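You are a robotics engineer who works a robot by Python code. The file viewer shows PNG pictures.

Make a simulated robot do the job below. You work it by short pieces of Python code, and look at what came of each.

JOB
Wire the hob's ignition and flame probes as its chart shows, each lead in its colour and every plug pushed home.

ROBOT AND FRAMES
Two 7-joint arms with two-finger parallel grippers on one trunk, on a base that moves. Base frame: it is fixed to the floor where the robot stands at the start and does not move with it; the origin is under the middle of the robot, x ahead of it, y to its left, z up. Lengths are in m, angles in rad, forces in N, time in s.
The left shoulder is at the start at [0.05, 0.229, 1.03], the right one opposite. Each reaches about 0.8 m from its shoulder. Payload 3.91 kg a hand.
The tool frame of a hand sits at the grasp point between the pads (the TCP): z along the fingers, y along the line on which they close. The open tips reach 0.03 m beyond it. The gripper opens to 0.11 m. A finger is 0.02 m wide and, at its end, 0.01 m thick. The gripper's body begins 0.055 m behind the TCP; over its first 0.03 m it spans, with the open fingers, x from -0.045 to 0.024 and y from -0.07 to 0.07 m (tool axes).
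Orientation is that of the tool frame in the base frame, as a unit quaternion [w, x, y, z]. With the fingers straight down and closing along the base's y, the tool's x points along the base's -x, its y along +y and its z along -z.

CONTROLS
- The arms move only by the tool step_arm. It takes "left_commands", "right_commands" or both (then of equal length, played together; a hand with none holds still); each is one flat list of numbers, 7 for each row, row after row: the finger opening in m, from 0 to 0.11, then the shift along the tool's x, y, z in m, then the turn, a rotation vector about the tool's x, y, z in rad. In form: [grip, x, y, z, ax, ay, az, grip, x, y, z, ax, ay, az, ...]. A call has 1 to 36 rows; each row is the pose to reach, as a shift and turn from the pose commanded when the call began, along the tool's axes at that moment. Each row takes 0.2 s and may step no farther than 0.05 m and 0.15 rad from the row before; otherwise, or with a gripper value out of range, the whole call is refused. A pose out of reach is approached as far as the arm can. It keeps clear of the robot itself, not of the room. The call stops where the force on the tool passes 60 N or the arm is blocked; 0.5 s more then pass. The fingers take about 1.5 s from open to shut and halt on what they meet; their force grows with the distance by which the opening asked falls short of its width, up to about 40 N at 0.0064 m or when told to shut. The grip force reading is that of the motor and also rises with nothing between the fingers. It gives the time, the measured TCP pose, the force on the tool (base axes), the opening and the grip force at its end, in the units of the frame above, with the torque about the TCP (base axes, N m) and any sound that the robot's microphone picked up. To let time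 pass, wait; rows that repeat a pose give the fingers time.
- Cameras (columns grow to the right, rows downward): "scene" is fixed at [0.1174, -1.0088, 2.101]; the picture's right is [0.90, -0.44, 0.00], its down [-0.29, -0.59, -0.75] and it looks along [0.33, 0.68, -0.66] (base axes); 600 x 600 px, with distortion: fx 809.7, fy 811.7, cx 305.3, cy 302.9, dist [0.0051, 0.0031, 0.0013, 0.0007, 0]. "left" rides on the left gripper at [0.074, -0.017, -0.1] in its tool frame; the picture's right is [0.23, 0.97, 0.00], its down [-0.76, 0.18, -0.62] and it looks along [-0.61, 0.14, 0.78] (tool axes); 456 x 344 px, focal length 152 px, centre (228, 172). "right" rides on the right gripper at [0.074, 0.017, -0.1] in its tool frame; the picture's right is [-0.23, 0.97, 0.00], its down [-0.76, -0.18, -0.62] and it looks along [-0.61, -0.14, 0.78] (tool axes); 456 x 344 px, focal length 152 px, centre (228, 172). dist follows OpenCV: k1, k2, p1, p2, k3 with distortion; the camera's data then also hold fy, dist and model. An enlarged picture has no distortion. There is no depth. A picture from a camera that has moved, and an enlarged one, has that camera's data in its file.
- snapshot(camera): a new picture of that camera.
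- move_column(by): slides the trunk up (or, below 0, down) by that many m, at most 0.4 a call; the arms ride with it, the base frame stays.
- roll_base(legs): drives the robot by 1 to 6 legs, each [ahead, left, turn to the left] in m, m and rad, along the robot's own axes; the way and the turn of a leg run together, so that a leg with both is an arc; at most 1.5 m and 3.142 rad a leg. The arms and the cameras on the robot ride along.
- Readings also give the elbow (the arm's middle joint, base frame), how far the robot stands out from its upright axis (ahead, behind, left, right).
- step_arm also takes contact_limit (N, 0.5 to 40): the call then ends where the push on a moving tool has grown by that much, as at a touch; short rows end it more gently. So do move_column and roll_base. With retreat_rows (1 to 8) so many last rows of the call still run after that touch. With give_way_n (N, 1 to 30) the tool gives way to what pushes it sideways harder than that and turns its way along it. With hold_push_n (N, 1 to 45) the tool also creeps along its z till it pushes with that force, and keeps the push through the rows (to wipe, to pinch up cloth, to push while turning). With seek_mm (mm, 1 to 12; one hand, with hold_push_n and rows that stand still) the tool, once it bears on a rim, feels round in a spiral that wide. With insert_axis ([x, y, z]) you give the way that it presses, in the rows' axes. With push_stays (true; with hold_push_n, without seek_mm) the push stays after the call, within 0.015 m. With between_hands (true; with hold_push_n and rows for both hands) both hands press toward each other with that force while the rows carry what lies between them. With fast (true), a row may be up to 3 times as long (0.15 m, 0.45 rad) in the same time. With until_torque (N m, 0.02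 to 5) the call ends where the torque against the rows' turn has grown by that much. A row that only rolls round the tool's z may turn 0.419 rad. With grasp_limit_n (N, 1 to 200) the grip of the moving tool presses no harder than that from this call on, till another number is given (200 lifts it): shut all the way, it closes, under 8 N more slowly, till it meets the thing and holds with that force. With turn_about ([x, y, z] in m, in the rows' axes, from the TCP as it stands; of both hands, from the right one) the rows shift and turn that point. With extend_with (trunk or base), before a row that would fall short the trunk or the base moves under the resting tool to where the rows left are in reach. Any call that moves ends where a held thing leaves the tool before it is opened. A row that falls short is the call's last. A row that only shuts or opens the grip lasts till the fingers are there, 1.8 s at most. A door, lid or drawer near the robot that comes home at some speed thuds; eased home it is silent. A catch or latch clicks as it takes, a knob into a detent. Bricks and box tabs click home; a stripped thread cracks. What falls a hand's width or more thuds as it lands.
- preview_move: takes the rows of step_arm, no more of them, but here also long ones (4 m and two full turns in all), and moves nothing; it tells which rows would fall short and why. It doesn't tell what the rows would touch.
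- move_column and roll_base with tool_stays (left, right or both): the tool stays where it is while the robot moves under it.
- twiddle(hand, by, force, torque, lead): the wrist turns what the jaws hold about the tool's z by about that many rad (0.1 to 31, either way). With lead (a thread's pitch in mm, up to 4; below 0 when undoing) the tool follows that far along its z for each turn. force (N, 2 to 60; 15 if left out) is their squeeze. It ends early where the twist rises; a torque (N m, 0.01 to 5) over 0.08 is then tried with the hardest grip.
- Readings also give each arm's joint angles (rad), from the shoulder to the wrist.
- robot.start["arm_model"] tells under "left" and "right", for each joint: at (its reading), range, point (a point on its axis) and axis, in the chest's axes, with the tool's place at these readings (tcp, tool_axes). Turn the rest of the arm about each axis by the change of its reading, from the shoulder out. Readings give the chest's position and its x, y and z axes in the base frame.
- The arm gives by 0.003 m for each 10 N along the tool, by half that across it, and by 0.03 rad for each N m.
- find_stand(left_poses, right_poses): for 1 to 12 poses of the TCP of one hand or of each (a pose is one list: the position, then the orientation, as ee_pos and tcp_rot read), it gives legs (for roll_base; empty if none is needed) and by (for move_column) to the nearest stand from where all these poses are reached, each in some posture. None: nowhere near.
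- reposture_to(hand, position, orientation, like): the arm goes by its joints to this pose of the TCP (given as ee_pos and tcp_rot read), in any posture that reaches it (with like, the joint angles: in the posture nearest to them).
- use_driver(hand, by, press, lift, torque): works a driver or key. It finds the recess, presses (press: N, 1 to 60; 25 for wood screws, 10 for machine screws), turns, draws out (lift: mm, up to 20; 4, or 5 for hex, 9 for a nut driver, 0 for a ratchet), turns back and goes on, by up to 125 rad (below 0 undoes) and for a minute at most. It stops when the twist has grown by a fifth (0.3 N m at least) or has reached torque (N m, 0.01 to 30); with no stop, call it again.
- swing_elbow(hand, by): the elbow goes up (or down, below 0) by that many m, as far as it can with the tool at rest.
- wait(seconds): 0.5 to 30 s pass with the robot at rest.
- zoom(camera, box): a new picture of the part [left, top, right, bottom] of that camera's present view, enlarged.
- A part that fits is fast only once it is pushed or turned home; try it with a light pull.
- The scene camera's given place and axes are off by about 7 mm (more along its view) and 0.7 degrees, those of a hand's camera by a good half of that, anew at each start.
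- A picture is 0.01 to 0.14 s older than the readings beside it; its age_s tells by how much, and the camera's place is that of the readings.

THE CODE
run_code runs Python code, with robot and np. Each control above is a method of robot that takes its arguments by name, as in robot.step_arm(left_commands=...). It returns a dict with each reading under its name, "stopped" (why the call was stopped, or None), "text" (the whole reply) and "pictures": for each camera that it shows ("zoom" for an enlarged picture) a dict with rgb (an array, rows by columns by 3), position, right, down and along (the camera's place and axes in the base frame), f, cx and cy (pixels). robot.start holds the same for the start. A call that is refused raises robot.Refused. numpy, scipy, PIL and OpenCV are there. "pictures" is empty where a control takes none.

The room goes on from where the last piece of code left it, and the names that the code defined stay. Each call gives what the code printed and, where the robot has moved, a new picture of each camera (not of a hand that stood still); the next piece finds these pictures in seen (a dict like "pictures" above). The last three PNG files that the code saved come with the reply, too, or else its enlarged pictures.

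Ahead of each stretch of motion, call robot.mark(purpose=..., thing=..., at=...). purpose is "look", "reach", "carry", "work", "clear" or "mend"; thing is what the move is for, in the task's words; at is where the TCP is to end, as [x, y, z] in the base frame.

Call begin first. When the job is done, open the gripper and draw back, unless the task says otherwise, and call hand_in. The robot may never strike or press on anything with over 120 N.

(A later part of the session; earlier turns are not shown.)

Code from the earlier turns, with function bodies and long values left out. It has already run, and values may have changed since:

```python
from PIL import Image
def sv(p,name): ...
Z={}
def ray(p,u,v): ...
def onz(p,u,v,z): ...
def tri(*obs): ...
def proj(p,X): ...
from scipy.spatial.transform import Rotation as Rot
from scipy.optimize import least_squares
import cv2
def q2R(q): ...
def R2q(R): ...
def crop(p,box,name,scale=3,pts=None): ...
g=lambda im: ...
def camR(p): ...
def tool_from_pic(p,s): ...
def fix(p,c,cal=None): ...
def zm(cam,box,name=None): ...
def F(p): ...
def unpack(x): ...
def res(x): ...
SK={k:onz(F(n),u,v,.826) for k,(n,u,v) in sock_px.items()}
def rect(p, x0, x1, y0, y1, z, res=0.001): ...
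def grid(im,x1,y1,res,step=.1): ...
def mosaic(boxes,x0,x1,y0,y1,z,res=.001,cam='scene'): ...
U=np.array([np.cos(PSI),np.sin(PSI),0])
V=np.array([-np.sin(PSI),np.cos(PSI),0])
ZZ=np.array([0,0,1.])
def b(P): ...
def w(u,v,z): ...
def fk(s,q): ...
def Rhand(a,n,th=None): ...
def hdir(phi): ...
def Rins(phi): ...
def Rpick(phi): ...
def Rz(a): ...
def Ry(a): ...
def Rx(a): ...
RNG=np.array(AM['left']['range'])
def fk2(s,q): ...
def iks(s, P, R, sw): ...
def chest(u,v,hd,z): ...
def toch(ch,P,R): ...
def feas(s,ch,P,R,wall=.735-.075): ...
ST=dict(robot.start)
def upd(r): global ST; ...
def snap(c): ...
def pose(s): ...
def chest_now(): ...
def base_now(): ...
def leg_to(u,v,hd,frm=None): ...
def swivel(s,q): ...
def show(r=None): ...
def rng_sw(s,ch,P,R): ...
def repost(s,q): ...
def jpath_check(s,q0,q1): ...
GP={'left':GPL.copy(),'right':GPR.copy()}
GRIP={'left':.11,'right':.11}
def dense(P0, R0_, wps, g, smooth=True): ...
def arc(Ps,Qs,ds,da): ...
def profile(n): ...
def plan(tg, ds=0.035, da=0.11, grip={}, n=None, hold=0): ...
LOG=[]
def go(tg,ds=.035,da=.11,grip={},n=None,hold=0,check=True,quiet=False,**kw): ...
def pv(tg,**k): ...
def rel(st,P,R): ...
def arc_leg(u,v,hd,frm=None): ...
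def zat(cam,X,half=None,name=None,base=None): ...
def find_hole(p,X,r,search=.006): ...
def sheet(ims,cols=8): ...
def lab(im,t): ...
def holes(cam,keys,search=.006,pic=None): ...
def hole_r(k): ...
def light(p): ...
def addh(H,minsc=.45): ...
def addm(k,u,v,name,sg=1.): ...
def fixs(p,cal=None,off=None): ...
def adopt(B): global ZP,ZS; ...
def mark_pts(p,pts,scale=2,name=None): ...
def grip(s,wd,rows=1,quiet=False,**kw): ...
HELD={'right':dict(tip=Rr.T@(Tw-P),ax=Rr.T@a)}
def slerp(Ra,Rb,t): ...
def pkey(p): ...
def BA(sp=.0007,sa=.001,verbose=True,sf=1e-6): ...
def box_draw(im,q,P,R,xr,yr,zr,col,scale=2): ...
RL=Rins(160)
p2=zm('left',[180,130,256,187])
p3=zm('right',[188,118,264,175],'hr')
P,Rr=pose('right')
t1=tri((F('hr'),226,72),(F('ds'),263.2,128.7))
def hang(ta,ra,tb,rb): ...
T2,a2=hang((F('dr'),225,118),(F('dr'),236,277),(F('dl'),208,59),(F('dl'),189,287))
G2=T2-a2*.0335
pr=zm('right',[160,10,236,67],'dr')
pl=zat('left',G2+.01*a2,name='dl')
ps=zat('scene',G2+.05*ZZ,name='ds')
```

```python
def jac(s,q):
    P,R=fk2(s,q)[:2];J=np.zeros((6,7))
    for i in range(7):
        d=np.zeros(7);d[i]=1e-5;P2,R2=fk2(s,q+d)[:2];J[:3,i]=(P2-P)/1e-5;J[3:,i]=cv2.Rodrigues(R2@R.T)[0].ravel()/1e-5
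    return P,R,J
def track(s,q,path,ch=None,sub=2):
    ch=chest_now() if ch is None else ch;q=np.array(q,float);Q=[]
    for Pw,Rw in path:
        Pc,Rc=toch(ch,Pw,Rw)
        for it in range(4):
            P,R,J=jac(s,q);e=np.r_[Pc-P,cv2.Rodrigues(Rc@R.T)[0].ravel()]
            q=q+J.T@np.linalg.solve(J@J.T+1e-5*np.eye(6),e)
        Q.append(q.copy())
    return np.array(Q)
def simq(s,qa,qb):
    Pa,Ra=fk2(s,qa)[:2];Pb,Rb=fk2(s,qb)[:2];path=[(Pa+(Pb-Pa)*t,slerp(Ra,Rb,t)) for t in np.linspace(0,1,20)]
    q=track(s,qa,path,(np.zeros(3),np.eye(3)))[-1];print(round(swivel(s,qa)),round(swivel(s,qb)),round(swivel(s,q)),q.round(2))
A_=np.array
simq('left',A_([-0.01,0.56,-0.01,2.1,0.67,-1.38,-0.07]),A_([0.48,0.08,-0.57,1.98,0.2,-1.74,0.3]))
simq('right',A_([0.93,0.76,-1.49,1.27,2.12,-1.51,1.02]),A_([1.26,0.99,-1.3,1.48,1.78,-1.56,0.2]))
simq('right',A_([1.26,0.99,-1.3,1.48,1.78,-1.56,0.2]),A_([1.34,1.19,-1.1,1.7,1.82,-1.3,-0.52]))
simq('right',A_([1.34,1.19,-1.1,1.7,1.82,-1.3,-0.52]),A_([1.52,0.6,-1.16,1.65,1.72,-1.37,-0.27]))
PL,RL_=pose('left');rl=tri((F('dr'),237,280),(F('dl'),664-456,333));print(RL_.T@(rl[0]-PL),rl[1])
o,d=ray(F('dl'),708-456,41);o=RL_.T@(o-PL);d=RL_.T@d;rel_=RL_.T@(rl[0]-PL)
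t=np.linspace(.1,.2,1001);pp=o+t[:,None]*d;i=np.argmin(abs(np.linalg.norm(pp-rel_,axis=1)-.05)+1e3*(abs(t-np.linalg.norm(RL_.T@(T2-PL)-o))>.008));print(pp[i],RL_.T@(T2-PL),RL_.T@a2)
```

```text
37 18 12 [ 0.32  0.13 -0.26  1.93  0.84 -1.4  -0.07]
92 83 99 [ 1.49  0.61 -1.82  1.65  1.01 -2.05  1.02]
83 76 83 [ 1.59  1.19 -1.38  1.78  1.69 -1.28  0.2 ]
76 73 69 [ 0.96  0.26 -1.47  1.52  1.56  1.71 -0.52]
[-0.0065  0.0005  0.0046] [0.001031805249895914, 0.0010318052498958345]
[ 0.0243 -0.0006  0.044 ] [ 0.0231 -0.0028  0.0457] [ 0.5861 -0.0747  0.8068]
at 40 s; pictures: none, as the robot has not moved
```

```python
def rv(R): return Rot.from_matrix(R).as_rotvec()
def jac(s,q):
    g_=1 if s=='left' else -1
    P,R,S,E,W,A,B=fk2(s,q);A1=Ry(-q[0]);A2=A1@Rx(g_*q[1]);B5=B@Rz(g_*q[4]);B6=B5@Ry(-q[5])
    ax=np.array([[0,-1,0],g_*A1[:,0],g_*A2[:,2],-A[:,1],g_*B[:,2],-B5[:,1],g_*B6[:,2]]);pt=np.array([S,S,S,E,W,W,W])
    return P,R,np.vstack([np.cross(ax,P-pt).T,ax.T])
def track(s,q,path,ch=None):
    ch=chest_now() if ch is None else ch;q=np.array(q,float);Q=[]
    for Pw,Rw in path:
        Pc,Rc=toch(ch,Pw,Rw)
        for it in range(4):
            P,R,J=jac(s,q);e=np.r_[Pc-P,rv(Rc@R.T)]
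            q=q+J.T@np.linalg.solve(J@J.T+1e-5*np.eye(6),e)
        Q.append(q.copy())
    return np.array(Q)
simq('left',A_([-0.01,0.56,-0.01,2.1,0.67,-1.38,-0.07]),A_([0.48,0.08,-0.57,1.98,0.2,-1.74,0.3]))
simq('right',A_([0.93,0.76,-1.49,1.27,2.12,-1.51,1.02]),A_([1.26,0.99,-1.3,1.48,1.78,-1.56,0.2]))
simq('right',A_([1.26,0.99,-1.3,1.48,1.78,-1.56,0.2]),A_([1.34,1.19,-1.1,1.7,1.82,-1.3,-0.52]))
simq('right',A_([1.34,1.19,-1.1,1.7,1.82,-1.3,-0.52]),A_([1.52,0.6,-1.16,1.65,1.72,-1.37,-0.27]))
HELD['left']=dict(tip=np.array([.0243,-.0005,.044]),ax=np.array([.616,0,.788]));HELD['right']['tip']=np.array([.0118,.0003,.0518])
def plugpose(s,tip,phi):
    # hand pose that puts the held plug plumb with its tip at tip; returns (grip point, R)
    h=HELD[s];ax=h['ax']/np.linalg.norm(h['ax']);R=Rins(phi);d=R@ax;c=np.cross(d,-ZZ)
    R=Rot.from_rotvec(c/max(np.linalg.norm(c),1e-9)*np.arcsin(min(1,np.linalg.norm(c)))).as_matrix()@R
    return tip-R@h['tip']+R@GP[s],R
def report(tg,**k):
    cmd,path=plan(tg,**k);c,C=chest_now();print(robot.preview_move(**cmd)['text'])
    for s in path:
        Q=track(s,ST[s+'_joint angles'],path[s]);E=np.array([b(c+C@fk2(s,q)[3]) for q in Q]);Wr=np.array([b(c+C@fk2(s,q)[4]) for q in Q])
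        print(s,'rows',len(Q),'elbow v max %.3f zmin %.3f'%(E[:,1].max(),E[:,2].min()),'wrist v max %.3f'%Wr[:,1].max(),'q end',Q[-1].round(2),'sw %.0f'%swivel(s,Q[-1]),'margin %.2f'%np.minimum(Q-RNG[:,0],RNG[:,1]-Q).min())
tg={'left':[plugpose('left',SK['w1']+.07*ZZ-.03*U-.03*V,178),plugpose('left',SK['w1']+.014*ZZ,180)],'right':[plugpose('right',SK['s1']+.12*ZZ-.04*U-.05*V,265),plugpose('right',SK['s1']+.03*ZZ-.02*V,262)]}
report(tg,ds=.03)
```

```text
37 18 18 [ 0.48  0.08 -0.57  1.98  0.2  -1.74  0.3 ]
92 83 84 [ 1.27  0.99 -1.32  1.48  1.79 -1.55  0.2 ]
83 76 76 [ 1.32  1.19 -1.08  1.7   1.81 -1.31 -0.52]
76 73 73 [ 1.53  0.6  -1.17  1.65  1.73 -1.36 -0.27]
every row is in reach
left rows 12 elbow v max 0.610 zmin 0.958 wrist v max 0.579 q end [ 0.82  0.04 -0.42  1.01  0.25 -1.11  0.14] sw 20 margin 0.37
right rows 12 elbow v max 0.153 zmin 1.095 wrist v max 0.360 q end [ 1.23  0.11 -1.29  0.76  1.56 -0.99 -0.74] sw 70 margin 0.51
at 40 s; pictures: scene
```

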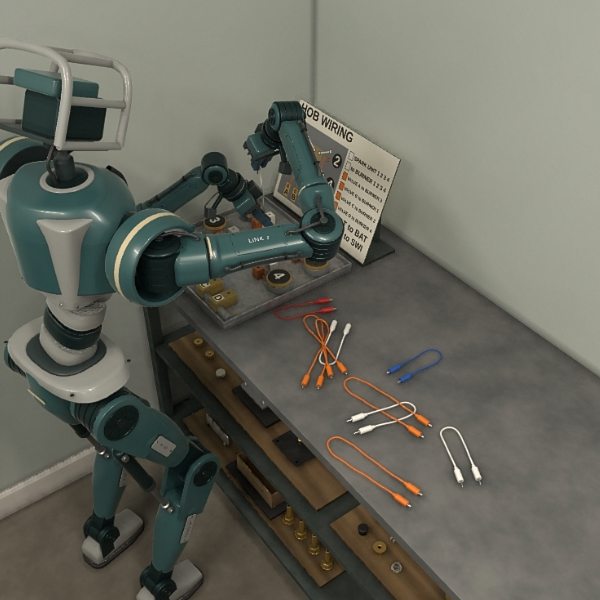

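```python
def boxpts(xr,yr,zr,d=.012):
    ax=[np.linspace(a_,b_,max(2,int((b_-a_)/d)+2)) for a_,b_ in(xr,yr,zr)];G_=np.stack(np.meshgrid(*ax,indexing='ij'),-1).reshape(-1,3)
    m=sum((G_[:,i]==ax[i][0])|(G_[:,i]==ax[i][-1]) for i in range(3))>0;return G_[m]
def cylpts(A,B_,r,d=.02):
    e=B_-A;L=np.linalg.norm(e);e=e/L;n=np.cross(e,[.3,.5,.81]);n/=np.linalg.norm(n);m=np.cross(e,n)
    return np.array([A+e*t+r*(np.cos(a_)*n+np.sin(a_)*m) for t in np.linspace(0,L,max(2,int(L/d)+1)) for a_ in np.linspace(0,2*np.pi,12,endpoint=False)])
def handpts(s,wd):
    cy=.0174*(1 if s=='right' else -1);L=[]
    for sg in(-1,1):
        L+=[boxpts((-.01,.01),sorted((sg*wd/2,sg*(wd/2+.01))),(.01,.03),.008),boxpts((-.011,.011),sorted((sg*wd/2,sg*(wd/2+.017))),(-.055,.01))]
    L+=[boxpts((-.024,.024),(-.056,.056),(-.105,-.055)),boxpts((-.045,-.02),(-.022,.022),(-.092,-.058)),cylpts(np.array([0,0,-.105]),np.array([0,0,-.19]),.04),
        boxpts((.058,.105),(cy*1.1-.017,cy*1.1+.017),(-.13,-.088)),cylpts(np.array([.035,cy/2,-.135]),np.array([.07,cy,-.11]),.007)]
    return np.vstack(L)
from scipy.spatial import cKDTree
def armpts(s,q,wd,ch):
    P,R,S,E,W,A,B_=fk2(s,q);ax5=(B_@Rz((1 if s=='left' else -1)*q[4]))[:,1]
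    pts=np.vstack([P+handpts(s,wd)@R.T,cylpts(W-.042*ax5,W+.042*ax5,.042),cylpts(W,E,.043),cylpts(E-.055*A[:,1],E+.055*A[:,1],.055),cylpts(E,S,.052)])
    return ch[0]+pts@ch[1].T
PLUGGED=[]
def room_clear(pts):
    u,v,z=pts@U,pts@V,pts[:,2];o={}
    o['wall']=.73-v.max()
    m=(v>.27)&(z<1.09);o['chart']=((1.066+(z[m]-.79)*.375-u[m])*.936).min() if m.any() else 9
    m=u>.585;o['bench']=(z[m]-.7805).min() if m.any() else 9
    m=(u>.63)&(u<1.045)&(v>.28);o['hob']=(z[m]-.826).min() if m.any() else 9
    if PLUGGED:
        T_=cKDTree(pts);o['plugs']=min(T_.query(SK[k]+h*ZZ)[0]-r_ for k in PLUGGED for h,r_ in((.01,.008),(.022,.008),(.033,.005)))
    return o
def report(tg,ch=None,**k):
    cmd,path=plan(tg,**k);ch=chest_now();print(robot.preview_move(**cmd)['text']);n=len(next(iter(path.values())));PT={}
    for s in('left','right'):
        Q=track(s,ST[s+'_joint angles'],path[s]) if s in path else np.array([ST[s+'_joint angles']]*n)
        wd=max(ST[s+'_gripper_width'],k.get('grip',{}).get(s,0));PT[s]=[armpts(s,q,wd,ch) for q in Q]
        if s in path:
            rc=[room_clear(p_) for p_ in PT[s]]
            print(s,'rows',n,{k_:round(float(min(r_[k_] for r_ in rc)),3) for k_ in rc[0]},'q end',Q[-1].round(2),'sw %.0f'%swivel(s,Q[-1]),'margin %.2f'%np.minimum(Q-RNG[:,0],RNG[:,1]-Q).min())
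    print('arm-arm',[round(float(cKDTree(a_).query(b_)[0].min()),3) for a_,b_ in zip(PT['left'],PT['right'])])
    if len(path)==2: print('span',[round(float(np.linalg.norm(a_[0]+a_[1]@GP['left']-b_[0]-b_[1]@GP['right'])),2) for a_,b_ in zip(path['left'],path['right'])])
report(tg,ds=.03)
```

```text
every row is in reach
left rows 12 {'wall': 0.049, 'chart': 0.094, 'bench': 0.078, 'hob': 0.033} q end [ 0.82  0.04 -0.42  1.01  0.25 -1.11  0.14] sw 20 margin 0.37
right rows 12 {'wall': 0.236, 'chart': 0.125, 'bench': 0.093, 'hob': 0.048} q end [ 1.23  0.11 -1.29  0.76  1.56 -0.99 -0.74] sw 70 margin 0.51
arm-arm [0.035, 0.029, 0.022, 0.011, 0.003, 0.005, 0.013, 0.026, 0.034, 0.038, 0.039, 0.041]
span [0.18, 0.17, 0.15, 0.13, 0.12, 0.11, 0.1, 0.1, 0.1, 0.1, 0.1, 0.1]
at 40 s; pictures: scene
```

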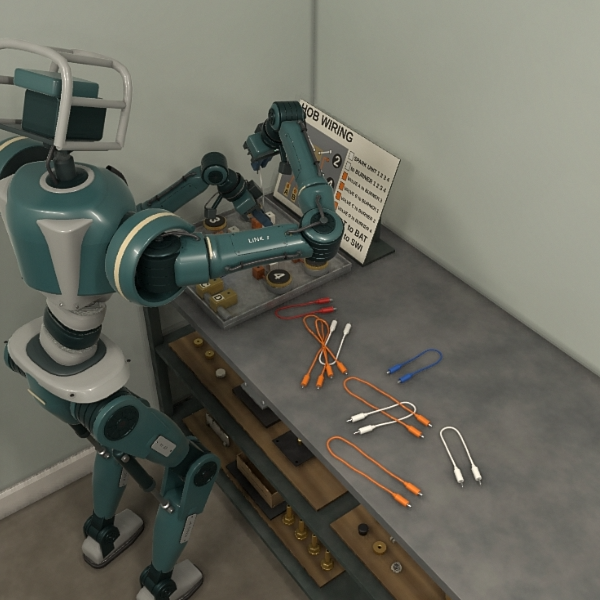

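```python
tg={'left':[plugpose('left',SK['w1']+.07*ZZ-.04*U-.03*V,178),plugpose('left',SK['w1']+.014*ZZ,180)],
    'right':[(w(.885,.375,1.07),Rins(268)),plugpose('right',SK['s1']+.10*ZZ-.01*U-.07*V,265),plugpose('right',SK['s1']+.03*ZZ-.02*V,262)]}
report(tg,ds=.03)
```

```text
every row is in reach
left rows 13 {'wall': 0.047, 'chart': 0.094, 'bench': 0.078, 'hob': 0.033} q end [ 0.82  0.04 -0.42  1.01  0.25 -1.11  0.14] sw 20 margin 0.37
right rows 13 {'wall': 0.236, 'chart': 0.125, 'bench': 0.093, 'hob': 0.048} q end [ 1.23  0.11 -1.29  0.76  1.56 -0.99 -0.74] sw 70 margin 0.51
arm-arm [0.04, 0.046, 0.051, 0.054, 0.049, 0.044, 0.045, 0.055, 0.061, 0.056, 0.049, 0.043, 0.041]
span [0.18, 0.17, 0.16, 0.15, 0.14, 0.13, 0.13, 0.12, 0.12, 0.11, 0.11, 0.1, 0.1]
at 40 s; pictures: scene
```

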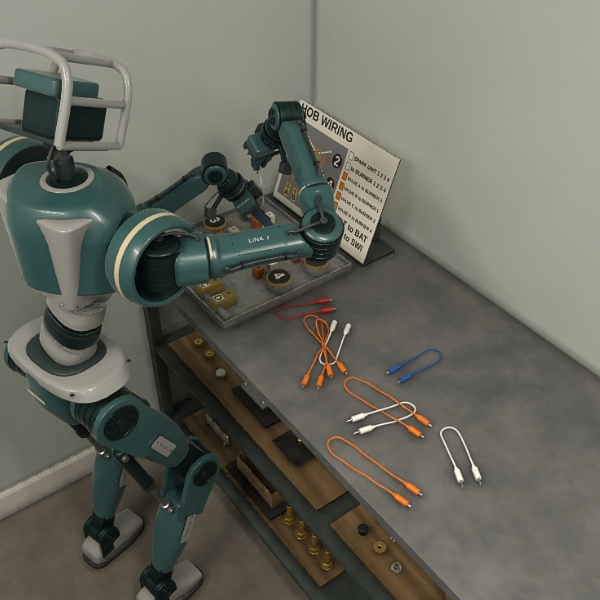

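```python
def tcp(s,gr): return (gr[0]-gr[1]@GP[s]).tolist()
robot.mark(purpose='carry',thing='white lead to burner 1 and spark unit 1',at=tcp('left',tg['left'][-1]))
r=go(tg,ds=.03)
def tipw(s):
    P,R=pose(s);return P+R@HELD[s]['tip'],R@HELD[s]['ax']
def views(s,k,cams=('left','right','scene'),name='a.png',sc=1.5):
    T,a=tipw(s);ims=[]
    for c in cams:
        p=zat(c,(T+SK[k])/2+.008*ZZ,name='v'+c[0])
        if p is None: continue
        im=cv2.resize(g(p['rgb']) if c!='scene' else p['rgb'],None,fx=sc,fy=sc,interpolation=cv2.INTER_CUBIC);q=F(p)
        for X_,col in((T,(0,255,0)),(T-.014*a,(0,255,0)),(T-.05*a,(0,255,0)),(SK[k],(255,0,255))):
            u,v=proj(q,X_)*sc;cv2.circle(im,(int(round(u)),int(round(v))),2,col,-1)
        if c=='scene': im=im[int(128*sc):int(472*sc),int(72*sc):int(528*sc)]
        ims.append(im)
    Image.fromarray(sheet(ims,2)).save(name)
views('left','w1')
```

```text
stopped: None t 43.0
left tcp_b [0.9678 0.5798 0.8879] F [-0.3, -0.1, 0.4] w 0.0105 g 40.6 q [ 0.81  0.04 -0.41  1.    0.26 -1.09  0.13] sw 19 elb [0.555 0.608 1.002]
right tcp_b [0.9364 0.4669 0.9035] F [0.5, 0.0, -0.9] w 0.0108 g 39.5 q [ 1.2   0.11 -1.27  0.76  1.53 -1.   -0.74] sw 68 elb [0.705 0.153 1.095]
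base [ 0.321  0.319 11.782] chest z 1.2015 out [0.716, 0.295, 0.298, 0.314]
at 43 s; pictures: scene, right, left, a.png
```

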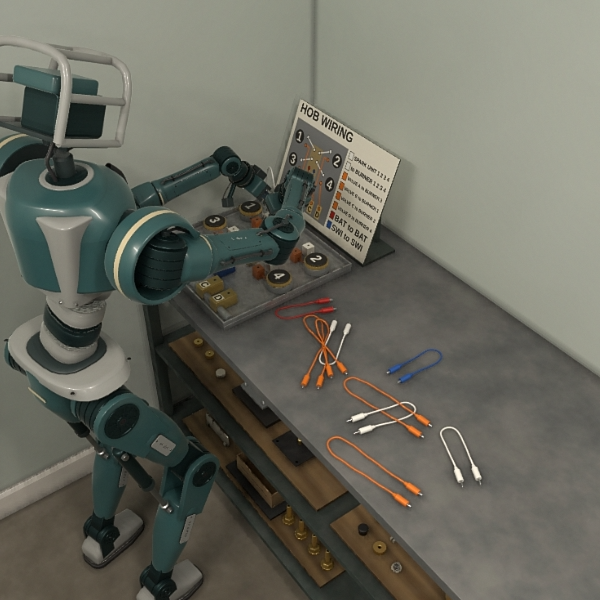

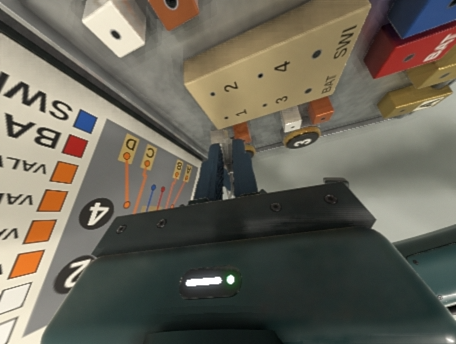

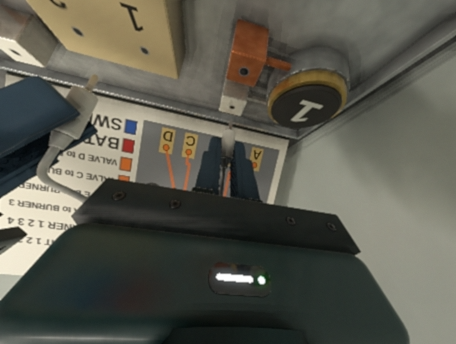

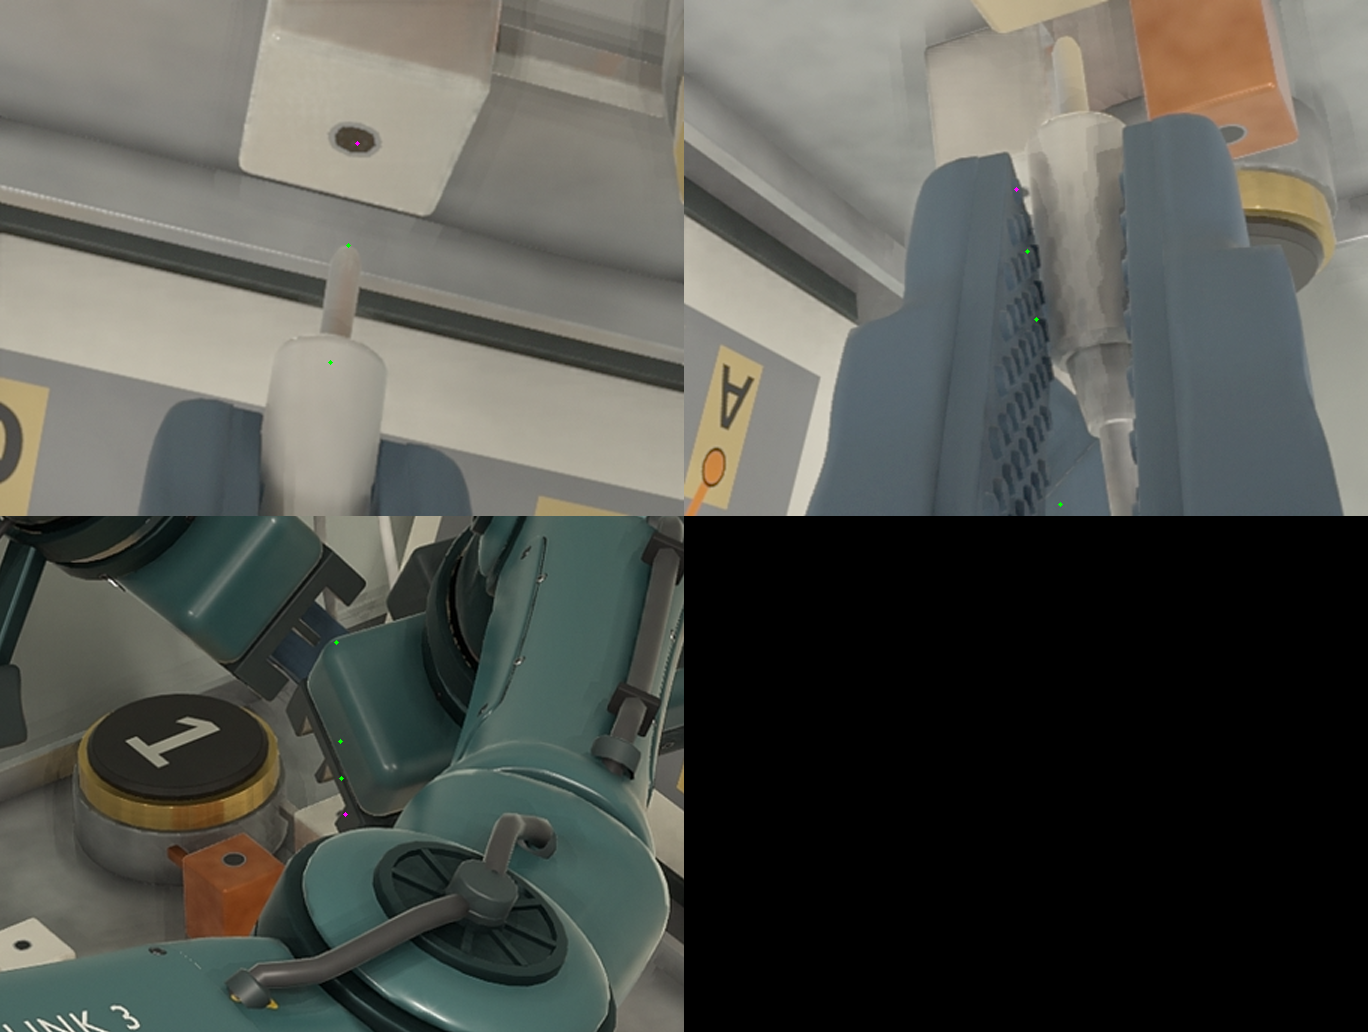

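```python
def locate(cam,keys=None,add=True,show_=None,minsc=.5):
    base=snap(cam);q=F(base);ks=[]
    for k in (keys or SK):
        if k in PLUGGED: continue
        uv=proj(q,SK[k]);d=SK[k]-q['position']
        if d@q['along']>0.03 and 4<uv[0]<452 and 4<uv[1]<185 and -d[2]/np.linalg.norm(d)>.25: ks.append(k)
    H=holes(cam,ks,search=.004);H=[h for h in H if h[4]>minsc]
    if show_ and H: Image.fromarray(sheet([h[5] for h in H])).save(show_)
    def rs(t):
        r=list(t/.0007)
        for k,p,uv,Xh,s_,v in H:
            q=F(p);sg=max(.4,.00015*p['f']/np.linalg.norm(Xh-p['position']));r+=list((proj(q,SK[k]-t)-uv)/sg)
        return np.array(r)
    so=least_squares(rs,np.zeros(3),x_scale=.001,loss='cauchy',f_scale=1.5);e=np.linalg.norm(rs(so.x)[3:].reshape(-1,2),axis=1)
    good=[h for h,x in zip(H,e) if x<4]
    if add: addh(good)
    print(cam,'located by',[(h[0],round(float(x),1)) for h,x in zip(H,e)],'shift mm',(b(so.x)*1000).round(2));return so.x
dL=locate('left',show_='b.png');dR=locate('right',show_='c.png')
T,a=tipw('right');p=zat('left',T-.025*a,half=60,name='sr');mark_pts(p,[T+dR-dL,T-.014*a+dR-dL,T-.05*a+dR-dL],name='a.png');
```

```text
left located by [('o1', 0.4), ('w1', 0.2), ('s1', 0.7), ('s2', 0.6), ('w2', 0.8)] shift mm [-0.91  0.27  1.01]
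right located by [('B', 3.9), ('bat', 1.3), ('o3', 1.1), ('w3', 0.8), ('s1', 0.3), ('s2', 1.1), ('s3', 0.5), ('s4', 1.4), ('sbat', 0.9), ('sswi', 2.2), ('w2', 4.2)] shift mm [ 0.08 -1.01 -0.18]
at 43 s; pictures: b.png, c.png, a.png
```

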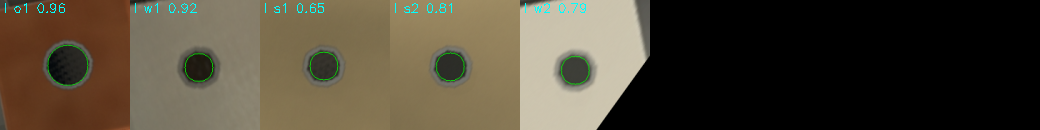

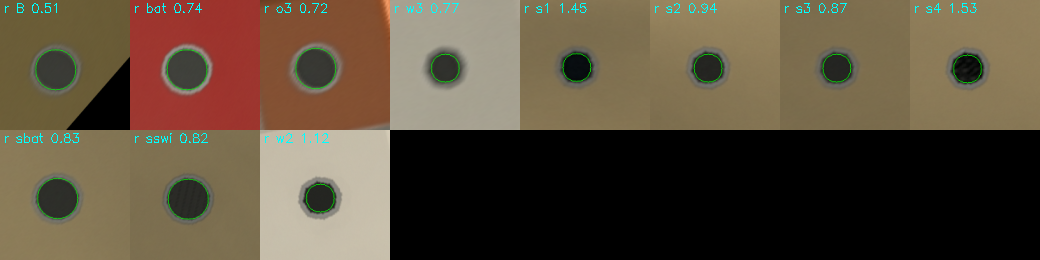

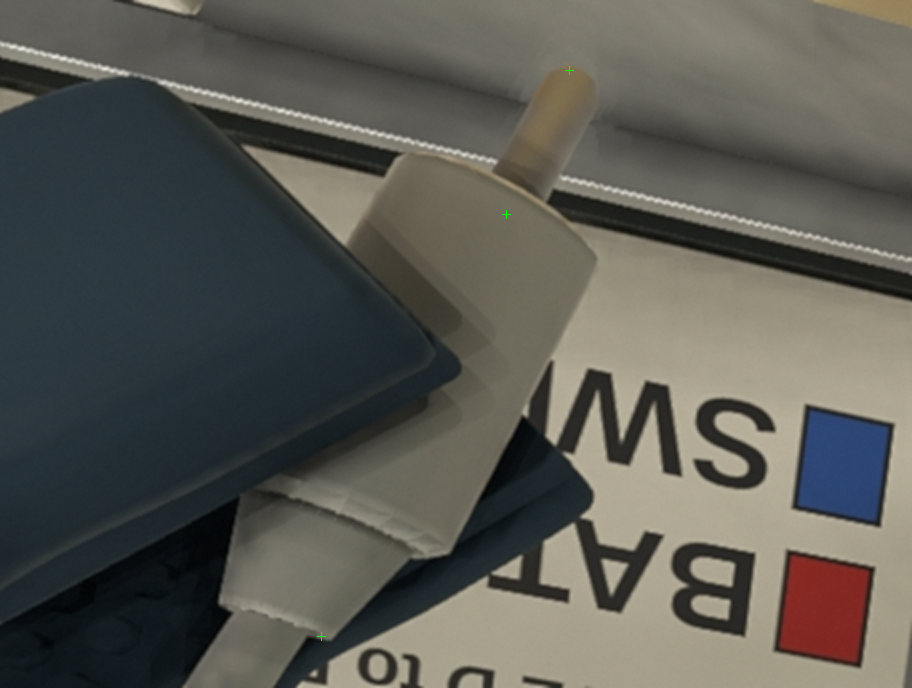

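```python
PLEN={'w':(.014,.050),'o':(.010,.047)};KIND='w'
def fit_held(s,obs_,dd,prior=.003):
    # obs_: (picture name,'t'|'r',u,v); dd: camera shifts
    P,R=pose(s);P=P+dd.get(s,0);h=HELD[s];L=PLEN[KIND][1];a0=np.arctan2(h['ax'][0],h['ax'][2])
    def mk(x): return x[:3],np.array([np.sin(x[3]),x[4],np.cos(x[3])])/np.sqrt(1+x[4]**2)
    def rs(x):
        t,ax=mk(x);r=list((t-h['tip'])/prior)+[(x[3]-a0)/(prior*25),x[4]/.01,(t[1]-.035*ax[1])/.0003]
        for nm,k,u,v in obs_:
            q=F(nm);X_=P+R@(t-(L if k=='r' else 0)*ax)-dd.get(q['cam'],0)
            r+=list((proj(q,X_)-[u,v])/max(1,(.0002 if q['cam']==s else .0004)*q['f']/np.linalg.norm(X_-q['position'])))
        return np.array(r)
    so=least_squares(rs,np.r_[h['tip'],a0,0],x_scale=.001);t,ax=mk(so.x)
    print(s,'held tip',(t*1000).round(1),'was',(h['tip']*1000).round(1),'angle %.1f was %.1f'%(np.degrees(so.x[3]),np.degrees(a0)),'res',so.fun[6:].round(1));HELD[s]=dict(tip=t,ax=ax)
dd={'left':dL,'right':dR}
fit_held('right',[('sr','t',288,34),('sr','r',138.5,311),('vr','t',254.7,24.7),('vr','r',286,283)],dd)
fit_held('left',[('vl','t',232,163.5)],dd,prior=.001)
robot.mark(purpose='work',thing='white plug into burner 1',at=tcp('left',plugpose('left',SK['w1']-.014*ZZ,180)))
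r=go({'left':[plugpose('left',SK['w1']-dL+.002*ZZ,180)]},ds=.008)
views('left','w1',cams=('left',),sc=2)
```

```text
right held tip [11.7  0.3 52.5] was [11.8  0.3 51.8] angle 30.9 was 34.9 res [ 0.4 -0.4 -0.2 -0.8 -0.5 -0.2  0.3  1.1]
left held tip [24.2 -0.5 44.2] was [24.3 -0.5 44. ] angle 38.0 was 38.0 res [0.4 0.1]
stopped: None t 43.8
left tcp_b [0.969  0.5772 0.876 ] F [1.1, 0.9, 0.6] w 0.0105 g 39.9 q [ 0.8   0.04 -0.42  0.98  0.23 -1.06  0.14] sw 20 elb [0.553 0.604 0.999]
right tcp_b [0.9363 0.4664 0.9036] F [0.1, 0.7, -0.4] w 0.0108 g 39.8 q [ 1.2   0.11 -1.27  0.76  1.53 -1.   -0.74] sw 68 elb [0.705 0.153 1.097]
base [ 0.321  0.319 11.782] chest z 1.2015 out [0.715, 0.295, 0.295, 0.315]
at 44 s; pictures: scene, left, a.png
```

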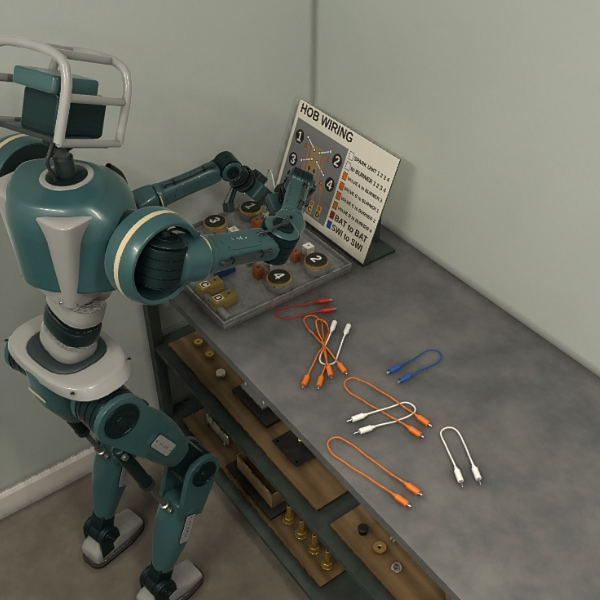

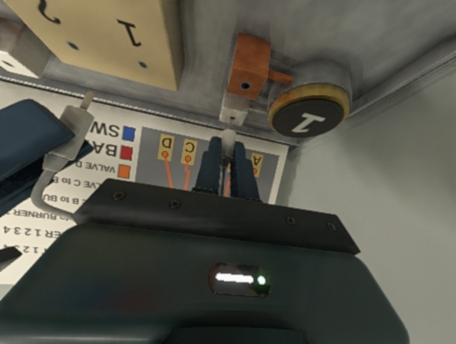

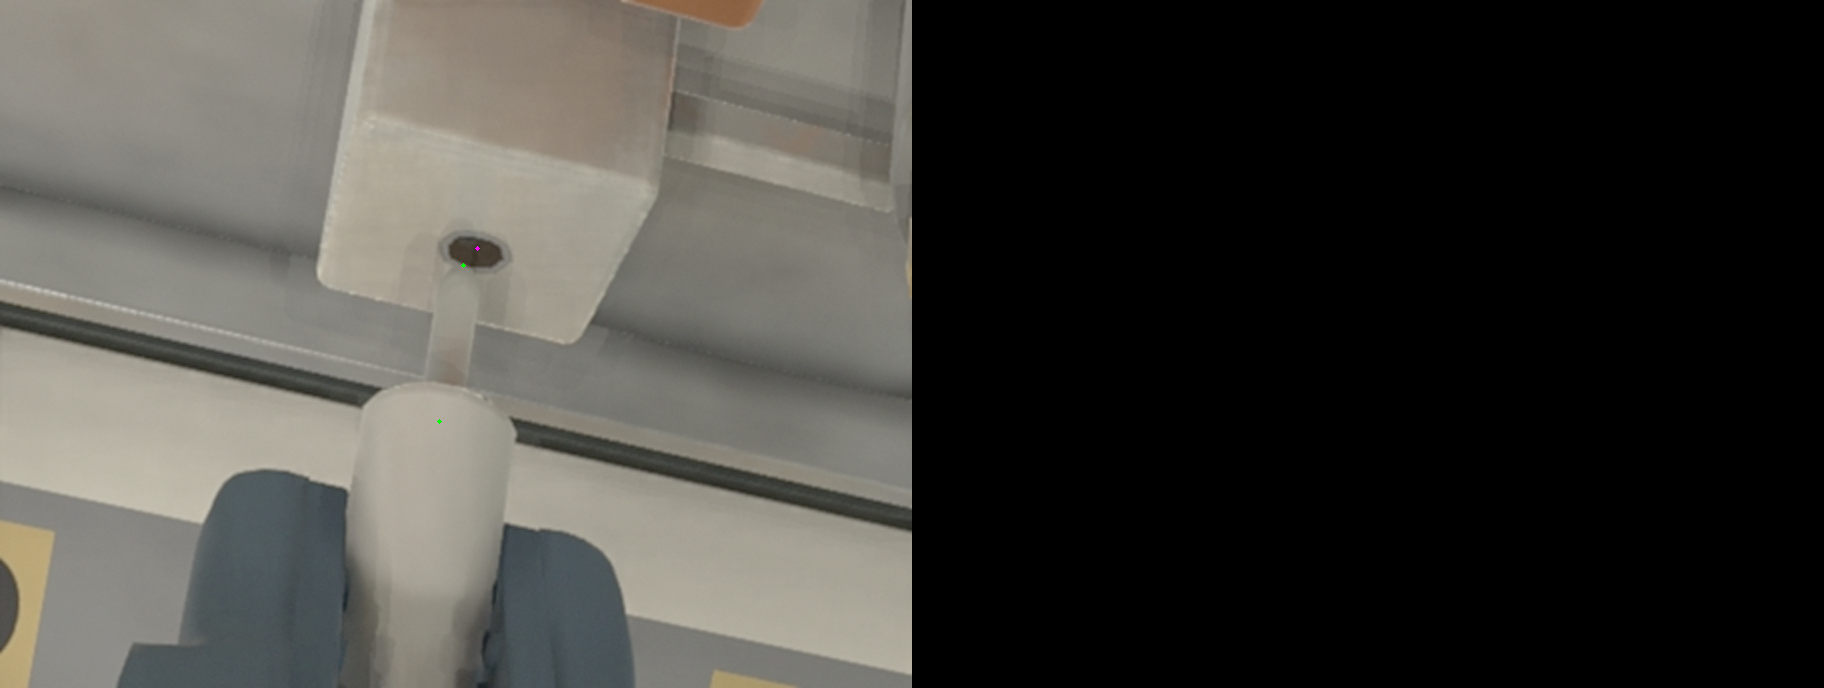

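```python
def state(s,k,quiet=False):
    d=locate(s);T,a=tipw(s);e=T+d-SK[k]
    print(s,'tip - socket mm',(b(e)*1000).round(2),'axis',b(a).round(3));return e,d
def push(s,delta_list,**kw):
    # delta_list: world shifts from the present pose
    P,R=pose(s);rows=[]
    for d in delta_list: rows+=[GRIP[s]]+[float(x) for x in R.T@np.array(d)]+[0,0,0]
    r=robot.step_arm(**{s+'_commands':rows},**kw);LOG.append(r['text']);upd(r)
    print('stopped:',r['stopped'],'| F',b(np.array(r[s+'_contact_force'])).round(1),'T',r[s+'_ft_torque'],'w',r[s+'_gripper_width'],{k:v for k,v in r.items() if 'sound' in k or 'heard' in k or 'micro' in k});return r
e,d=state('left','w1')
lat=-e*[1,1,0]
r=push('left',[lat]+[lat-ZZ*(e[2]+z) for z in (0,.003,.006,.009,.012,.015,.017)],contact_limit=10)
print(r['text'])
e,d=state('left','w1')
views('left','w1',cams=('left',),sc=1.5)
```

```text
left located by [('o1', 0.6), ('w1', 0.1), ('s1', 0.6), ('s2', 0.6), ('w2', 0.6)] shift mm [-0.32  0.13 -0.18]
left tip - socket mm [-1.15 -0.95  2.18] axis [ 0.006 -0.004 -1.   ]
stopped: stopped in row 7 (left hand): the force on the tool changed by as much as was asked; the commanded pose now lies on the row's line, as far along as the tool got | F [0.3 0.  1.9] T [0.02, 0.01, 0.0] w 0.0105 {}
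time: 45.6
left_ee_pos: [0.8438, 0.7499, 0.8727]
left_tcp_rot: [0.329, -0.09, 0.939, 0.035]
left_contact_force: [0.3, 0.1, 1.9]
left_ft_torque: [0.02, 0.01, 0.0]
left_gripper_width: 0.0105
left_grip_force: 39.7
left_joint angles: [0.805, 0.033, -0.421, 0.963, 0.229, -1.04, 0.14]
left_elbow: [0.43, 0.6974, 0.9999]
right_ee_pos: [0.8309, 0.6339, 0.9052]
right_tcp_rot: [-0.206, 0.692, -0.657, -0.217]
right_contact_force: [0.6, -0.4, -1.1]
right_ft_torque: [0.0, 0.05, 0.04]
right_gripper_width: 0.0108
right_grip_force: 40.0
right_joint angles: [1.204, 0.11, -1.267, 0.764, 1.532, -0.998, -0.74]
right_elbow: [0.6638, 0.2834, 1.0971]
left joints allow a turn about the tool's z of: [3.665, -2.618]
trunk travel left (down, up): [-0.421, 0.082]
robot x, y, heading: [0.2553, 0.3737, 0.395]
stands out: [0.717, 0.295, 0.295, 0.315]
chest position: [0.2566, 0.3731, 1.2014]
chest axes: [[0.9216, 0.388, 0.0004], [-0.388, 0.9216, 0.0], [-0.0004, -0.0002, 1.0]]
stopped in row 7 (left hand): the force on the tool changed by as much as was asked; the commanded pose now lies on the row's line, as far along as the tool got
left located by [('o1', 2.2), ('w1', 2.5), ('s1', 0.6), ('s2', 2.6)] shift mm [ 1.28 -1.23  0.11]
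left tip - socket mm [ 0.87  0.02 -0.21] axis [ 0.011 -0.    -1.   ]
at 46 s; pictures: scene, a.png
```

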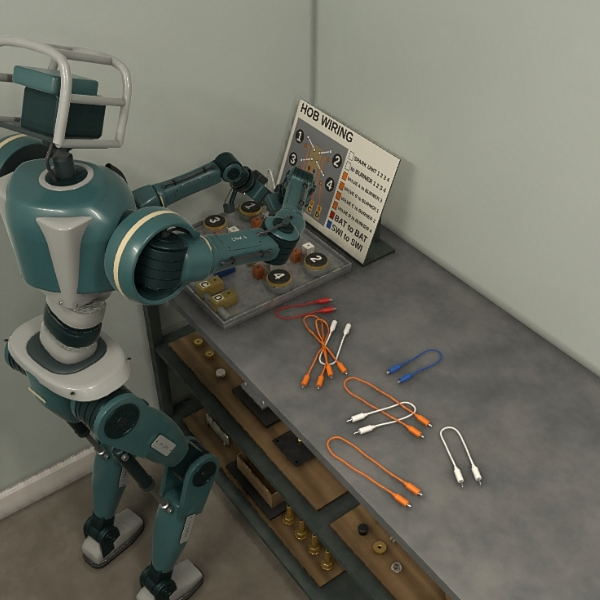

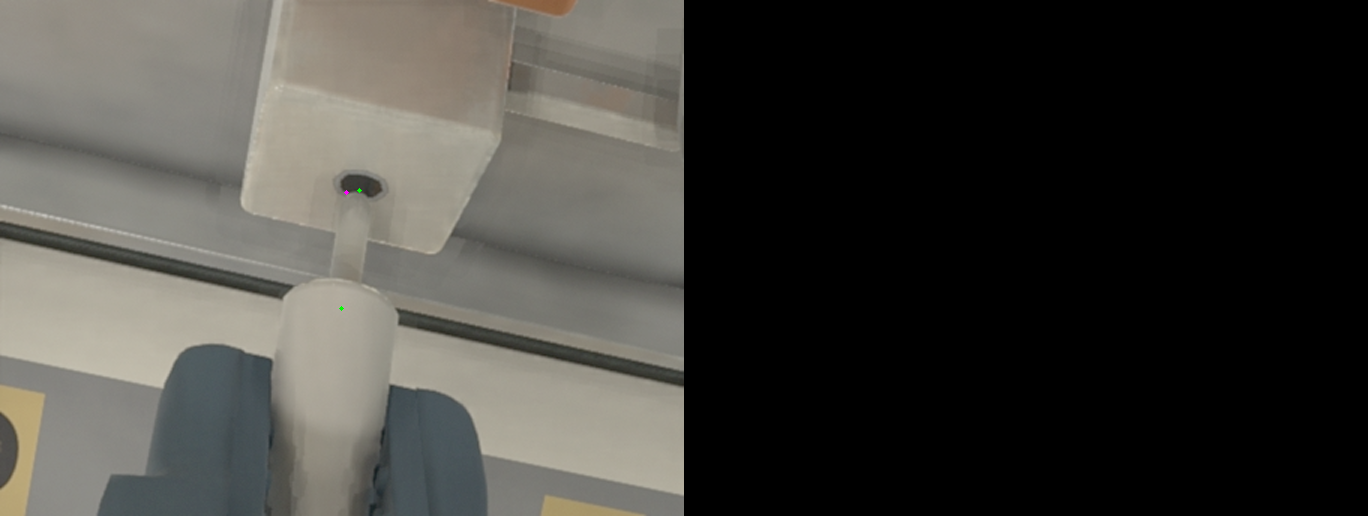

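```python
p=Z['vl'];im=crop(g(p['rgb']),[190,90,290,210],None,7)
Image.fromarray(im).save('a.png');print(p['f'],proj(F(p),tipw('left')[0]))
```

```text
912.6 [239.0539 126.9981]
at 46 s; pictures: a.png
```

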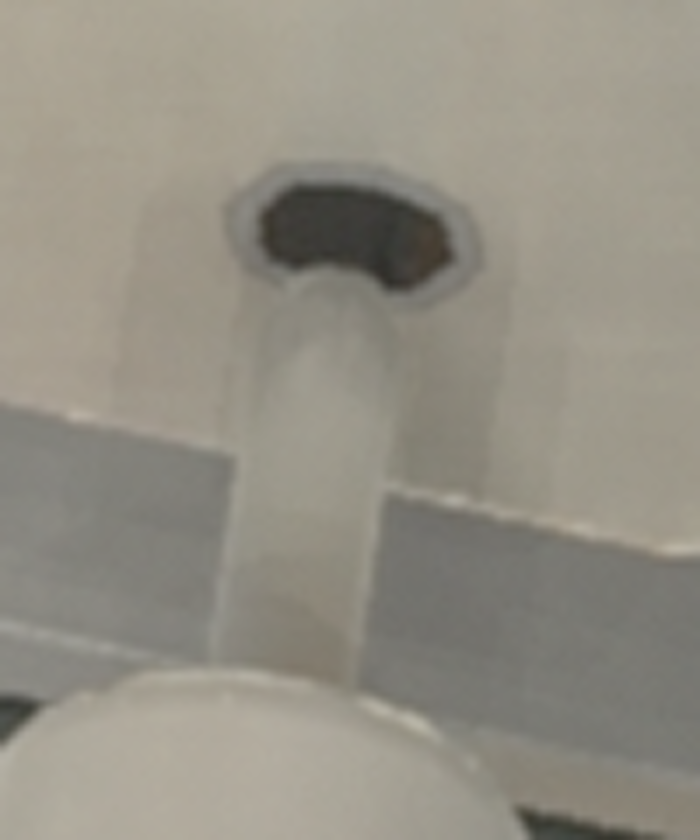

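```python
lat=-.0023*U+.0003*V
r=push('left',[lat+.0004*ZZ,lat+.0004*ZZ]+[lat-ZZ*z for z in np.arange(.002,.0181,.002)],contact_limit=8)
P,R_=pose('left');print(b(tipw('left')[0]-SK['w1'])*1000)
views('left','w1',cams=('left',),sc=1);crop(g(Z['vl']['rgb']),[150,40,330,240],'a.png',4);
```

```text
stopped: stopped in row 10 (left hand): the force on the tool changed by as much as was asked; the commanded pose now lies on the row's line, as far along as the tool got | F [-1.5 -1.9  2.2] T [-0.08, 0.05, -0.02] w 0.0105 {}
[-1.6681  0.1563 -9.1331]
at 48 s; pictures: scene, left, a.png
```

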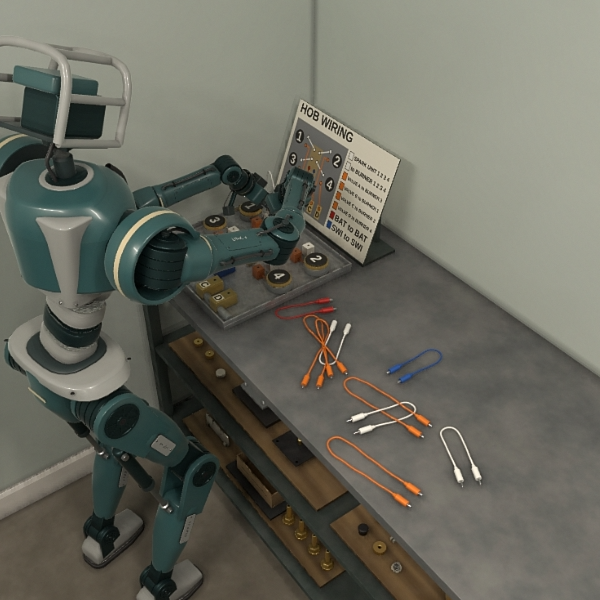

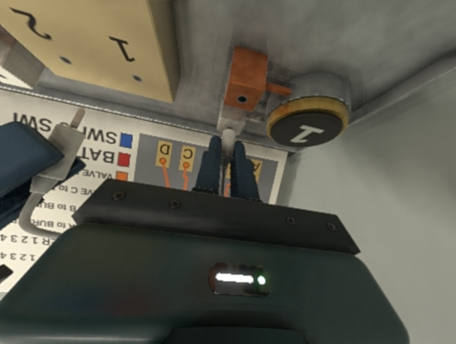

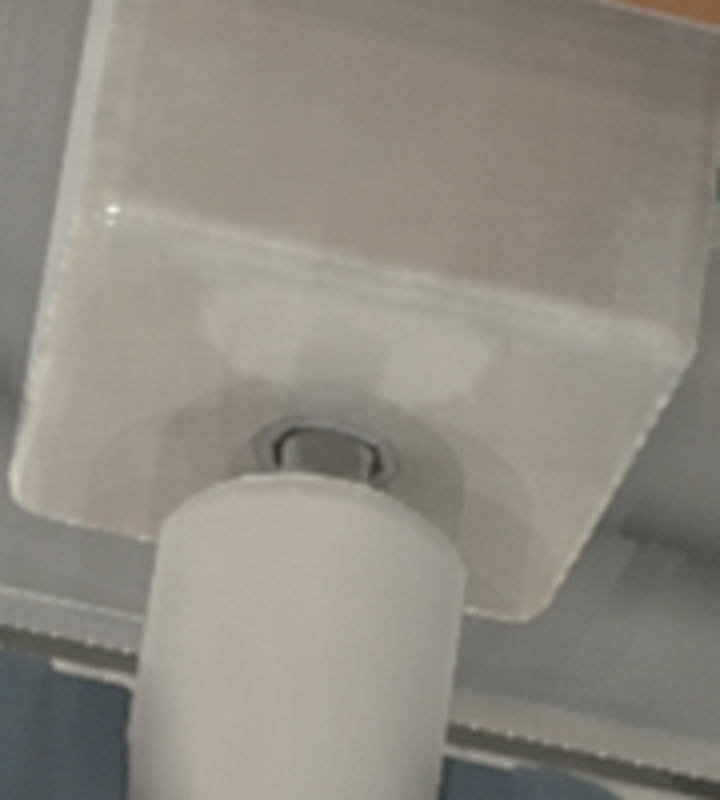

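```python
r=push('left',[-ZZ*z for z in np.arange(.0015,.0151,.0015)],contact_limit=20)
print([l for l in r['text'].split('\n') if not l.startswith(('left_','right_','chest','robot','stands','trunk'))])
print(b(tipw('left')[0]-SK['w1'])*1000)
views('left','w1',cams=('left',),sc=1);crop(g(Z['vl']['rgb']),[150,40,330,240],'a.png',4);
```

```text
stopped: None | F [-5.1 -0.2 15.8] T [-0.06, 0.13, -0.04] w 0.0105 {'heard': 'snap'}
['time: 50.5', "left joints allow a turn about the tool's z of: [3.665, -2.618]", 'heard: snap']
[ -1.7052  -0.0337 -13.7072]
at 50 s; pictures: scene, left, a.png
```

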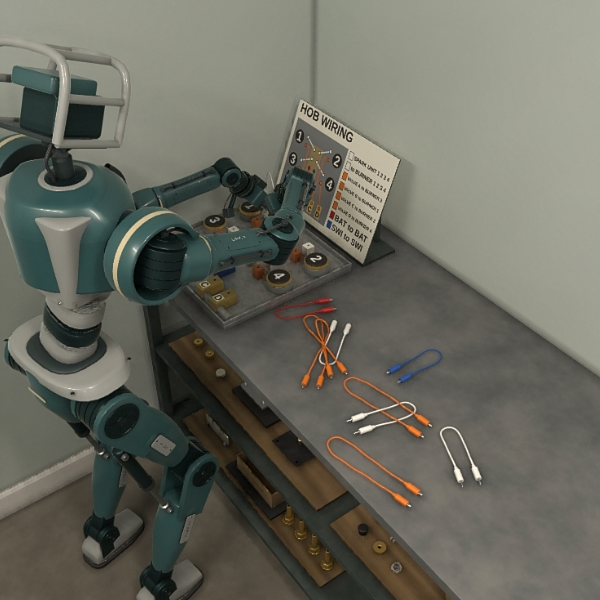

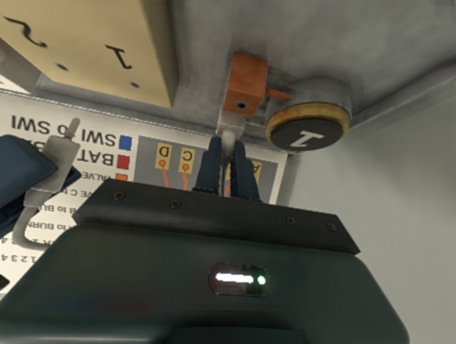

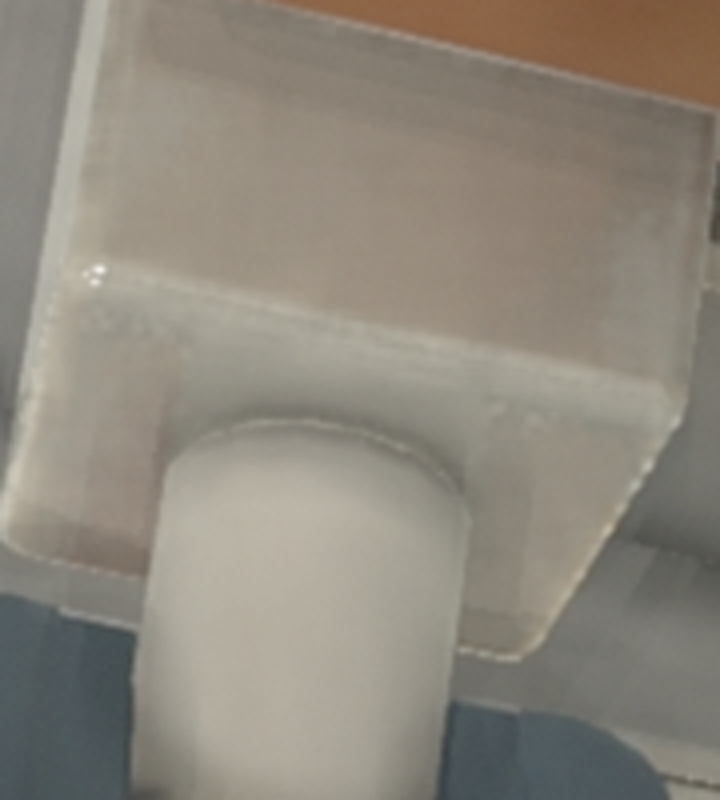

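```python
r=push('left',[ZZ*z for z in (.005,.010,.0125,.0125,.0125,.0125)])
print(r.get('heard'),b(tipw('left')[0]-SK['w1'])*1000)
views('left','w1',cams=('left',),sc=1);crop(g(Z['vl']['rgb']),[150,40,330,240],'a.png',3);
```

```text
stopped: None | F [ 1.1 -0.6  0.3] T [-0.03, -0.03, -0.02] w 0.0105 {}
None [ -1.4164  -0.7332 -13.8736]
at 52 s; pictures: scene, a.png
```

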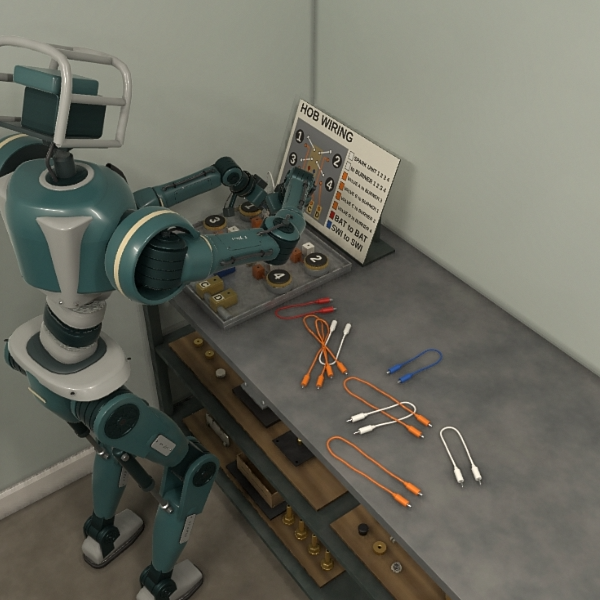

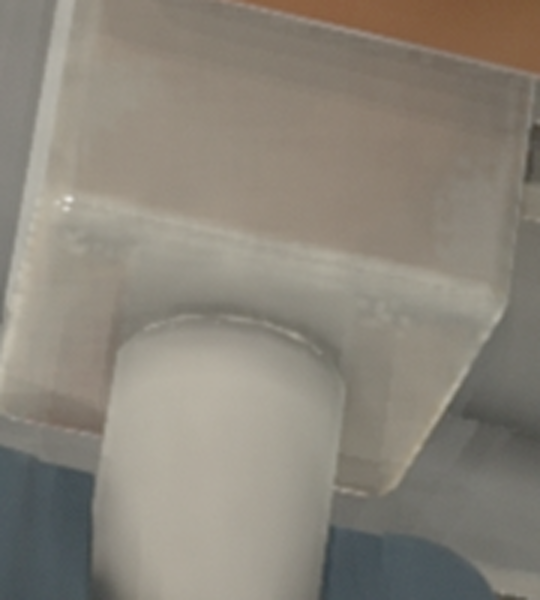

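```python
r=push('left',[ZZ*z for z in (.0025,.0025,.0025,.0025)])
e=b(tipw('left')[0]-SK['w1'])*1000;print(r.get('heard'),e)
views('left','w1',cams=('left',),sc=1);crop(g(Z['vl']['rgb']),[150,40,330,240],'a.png',3);
```

```text
stopped: None | F [-0.8 -0.7 -2.7] T [-0.09, 0.1, -0.05] w 0.0105 {}
None [ -0.7215  -0.168  -12.5624]
at 53 s; pictures: scene, a.png
```

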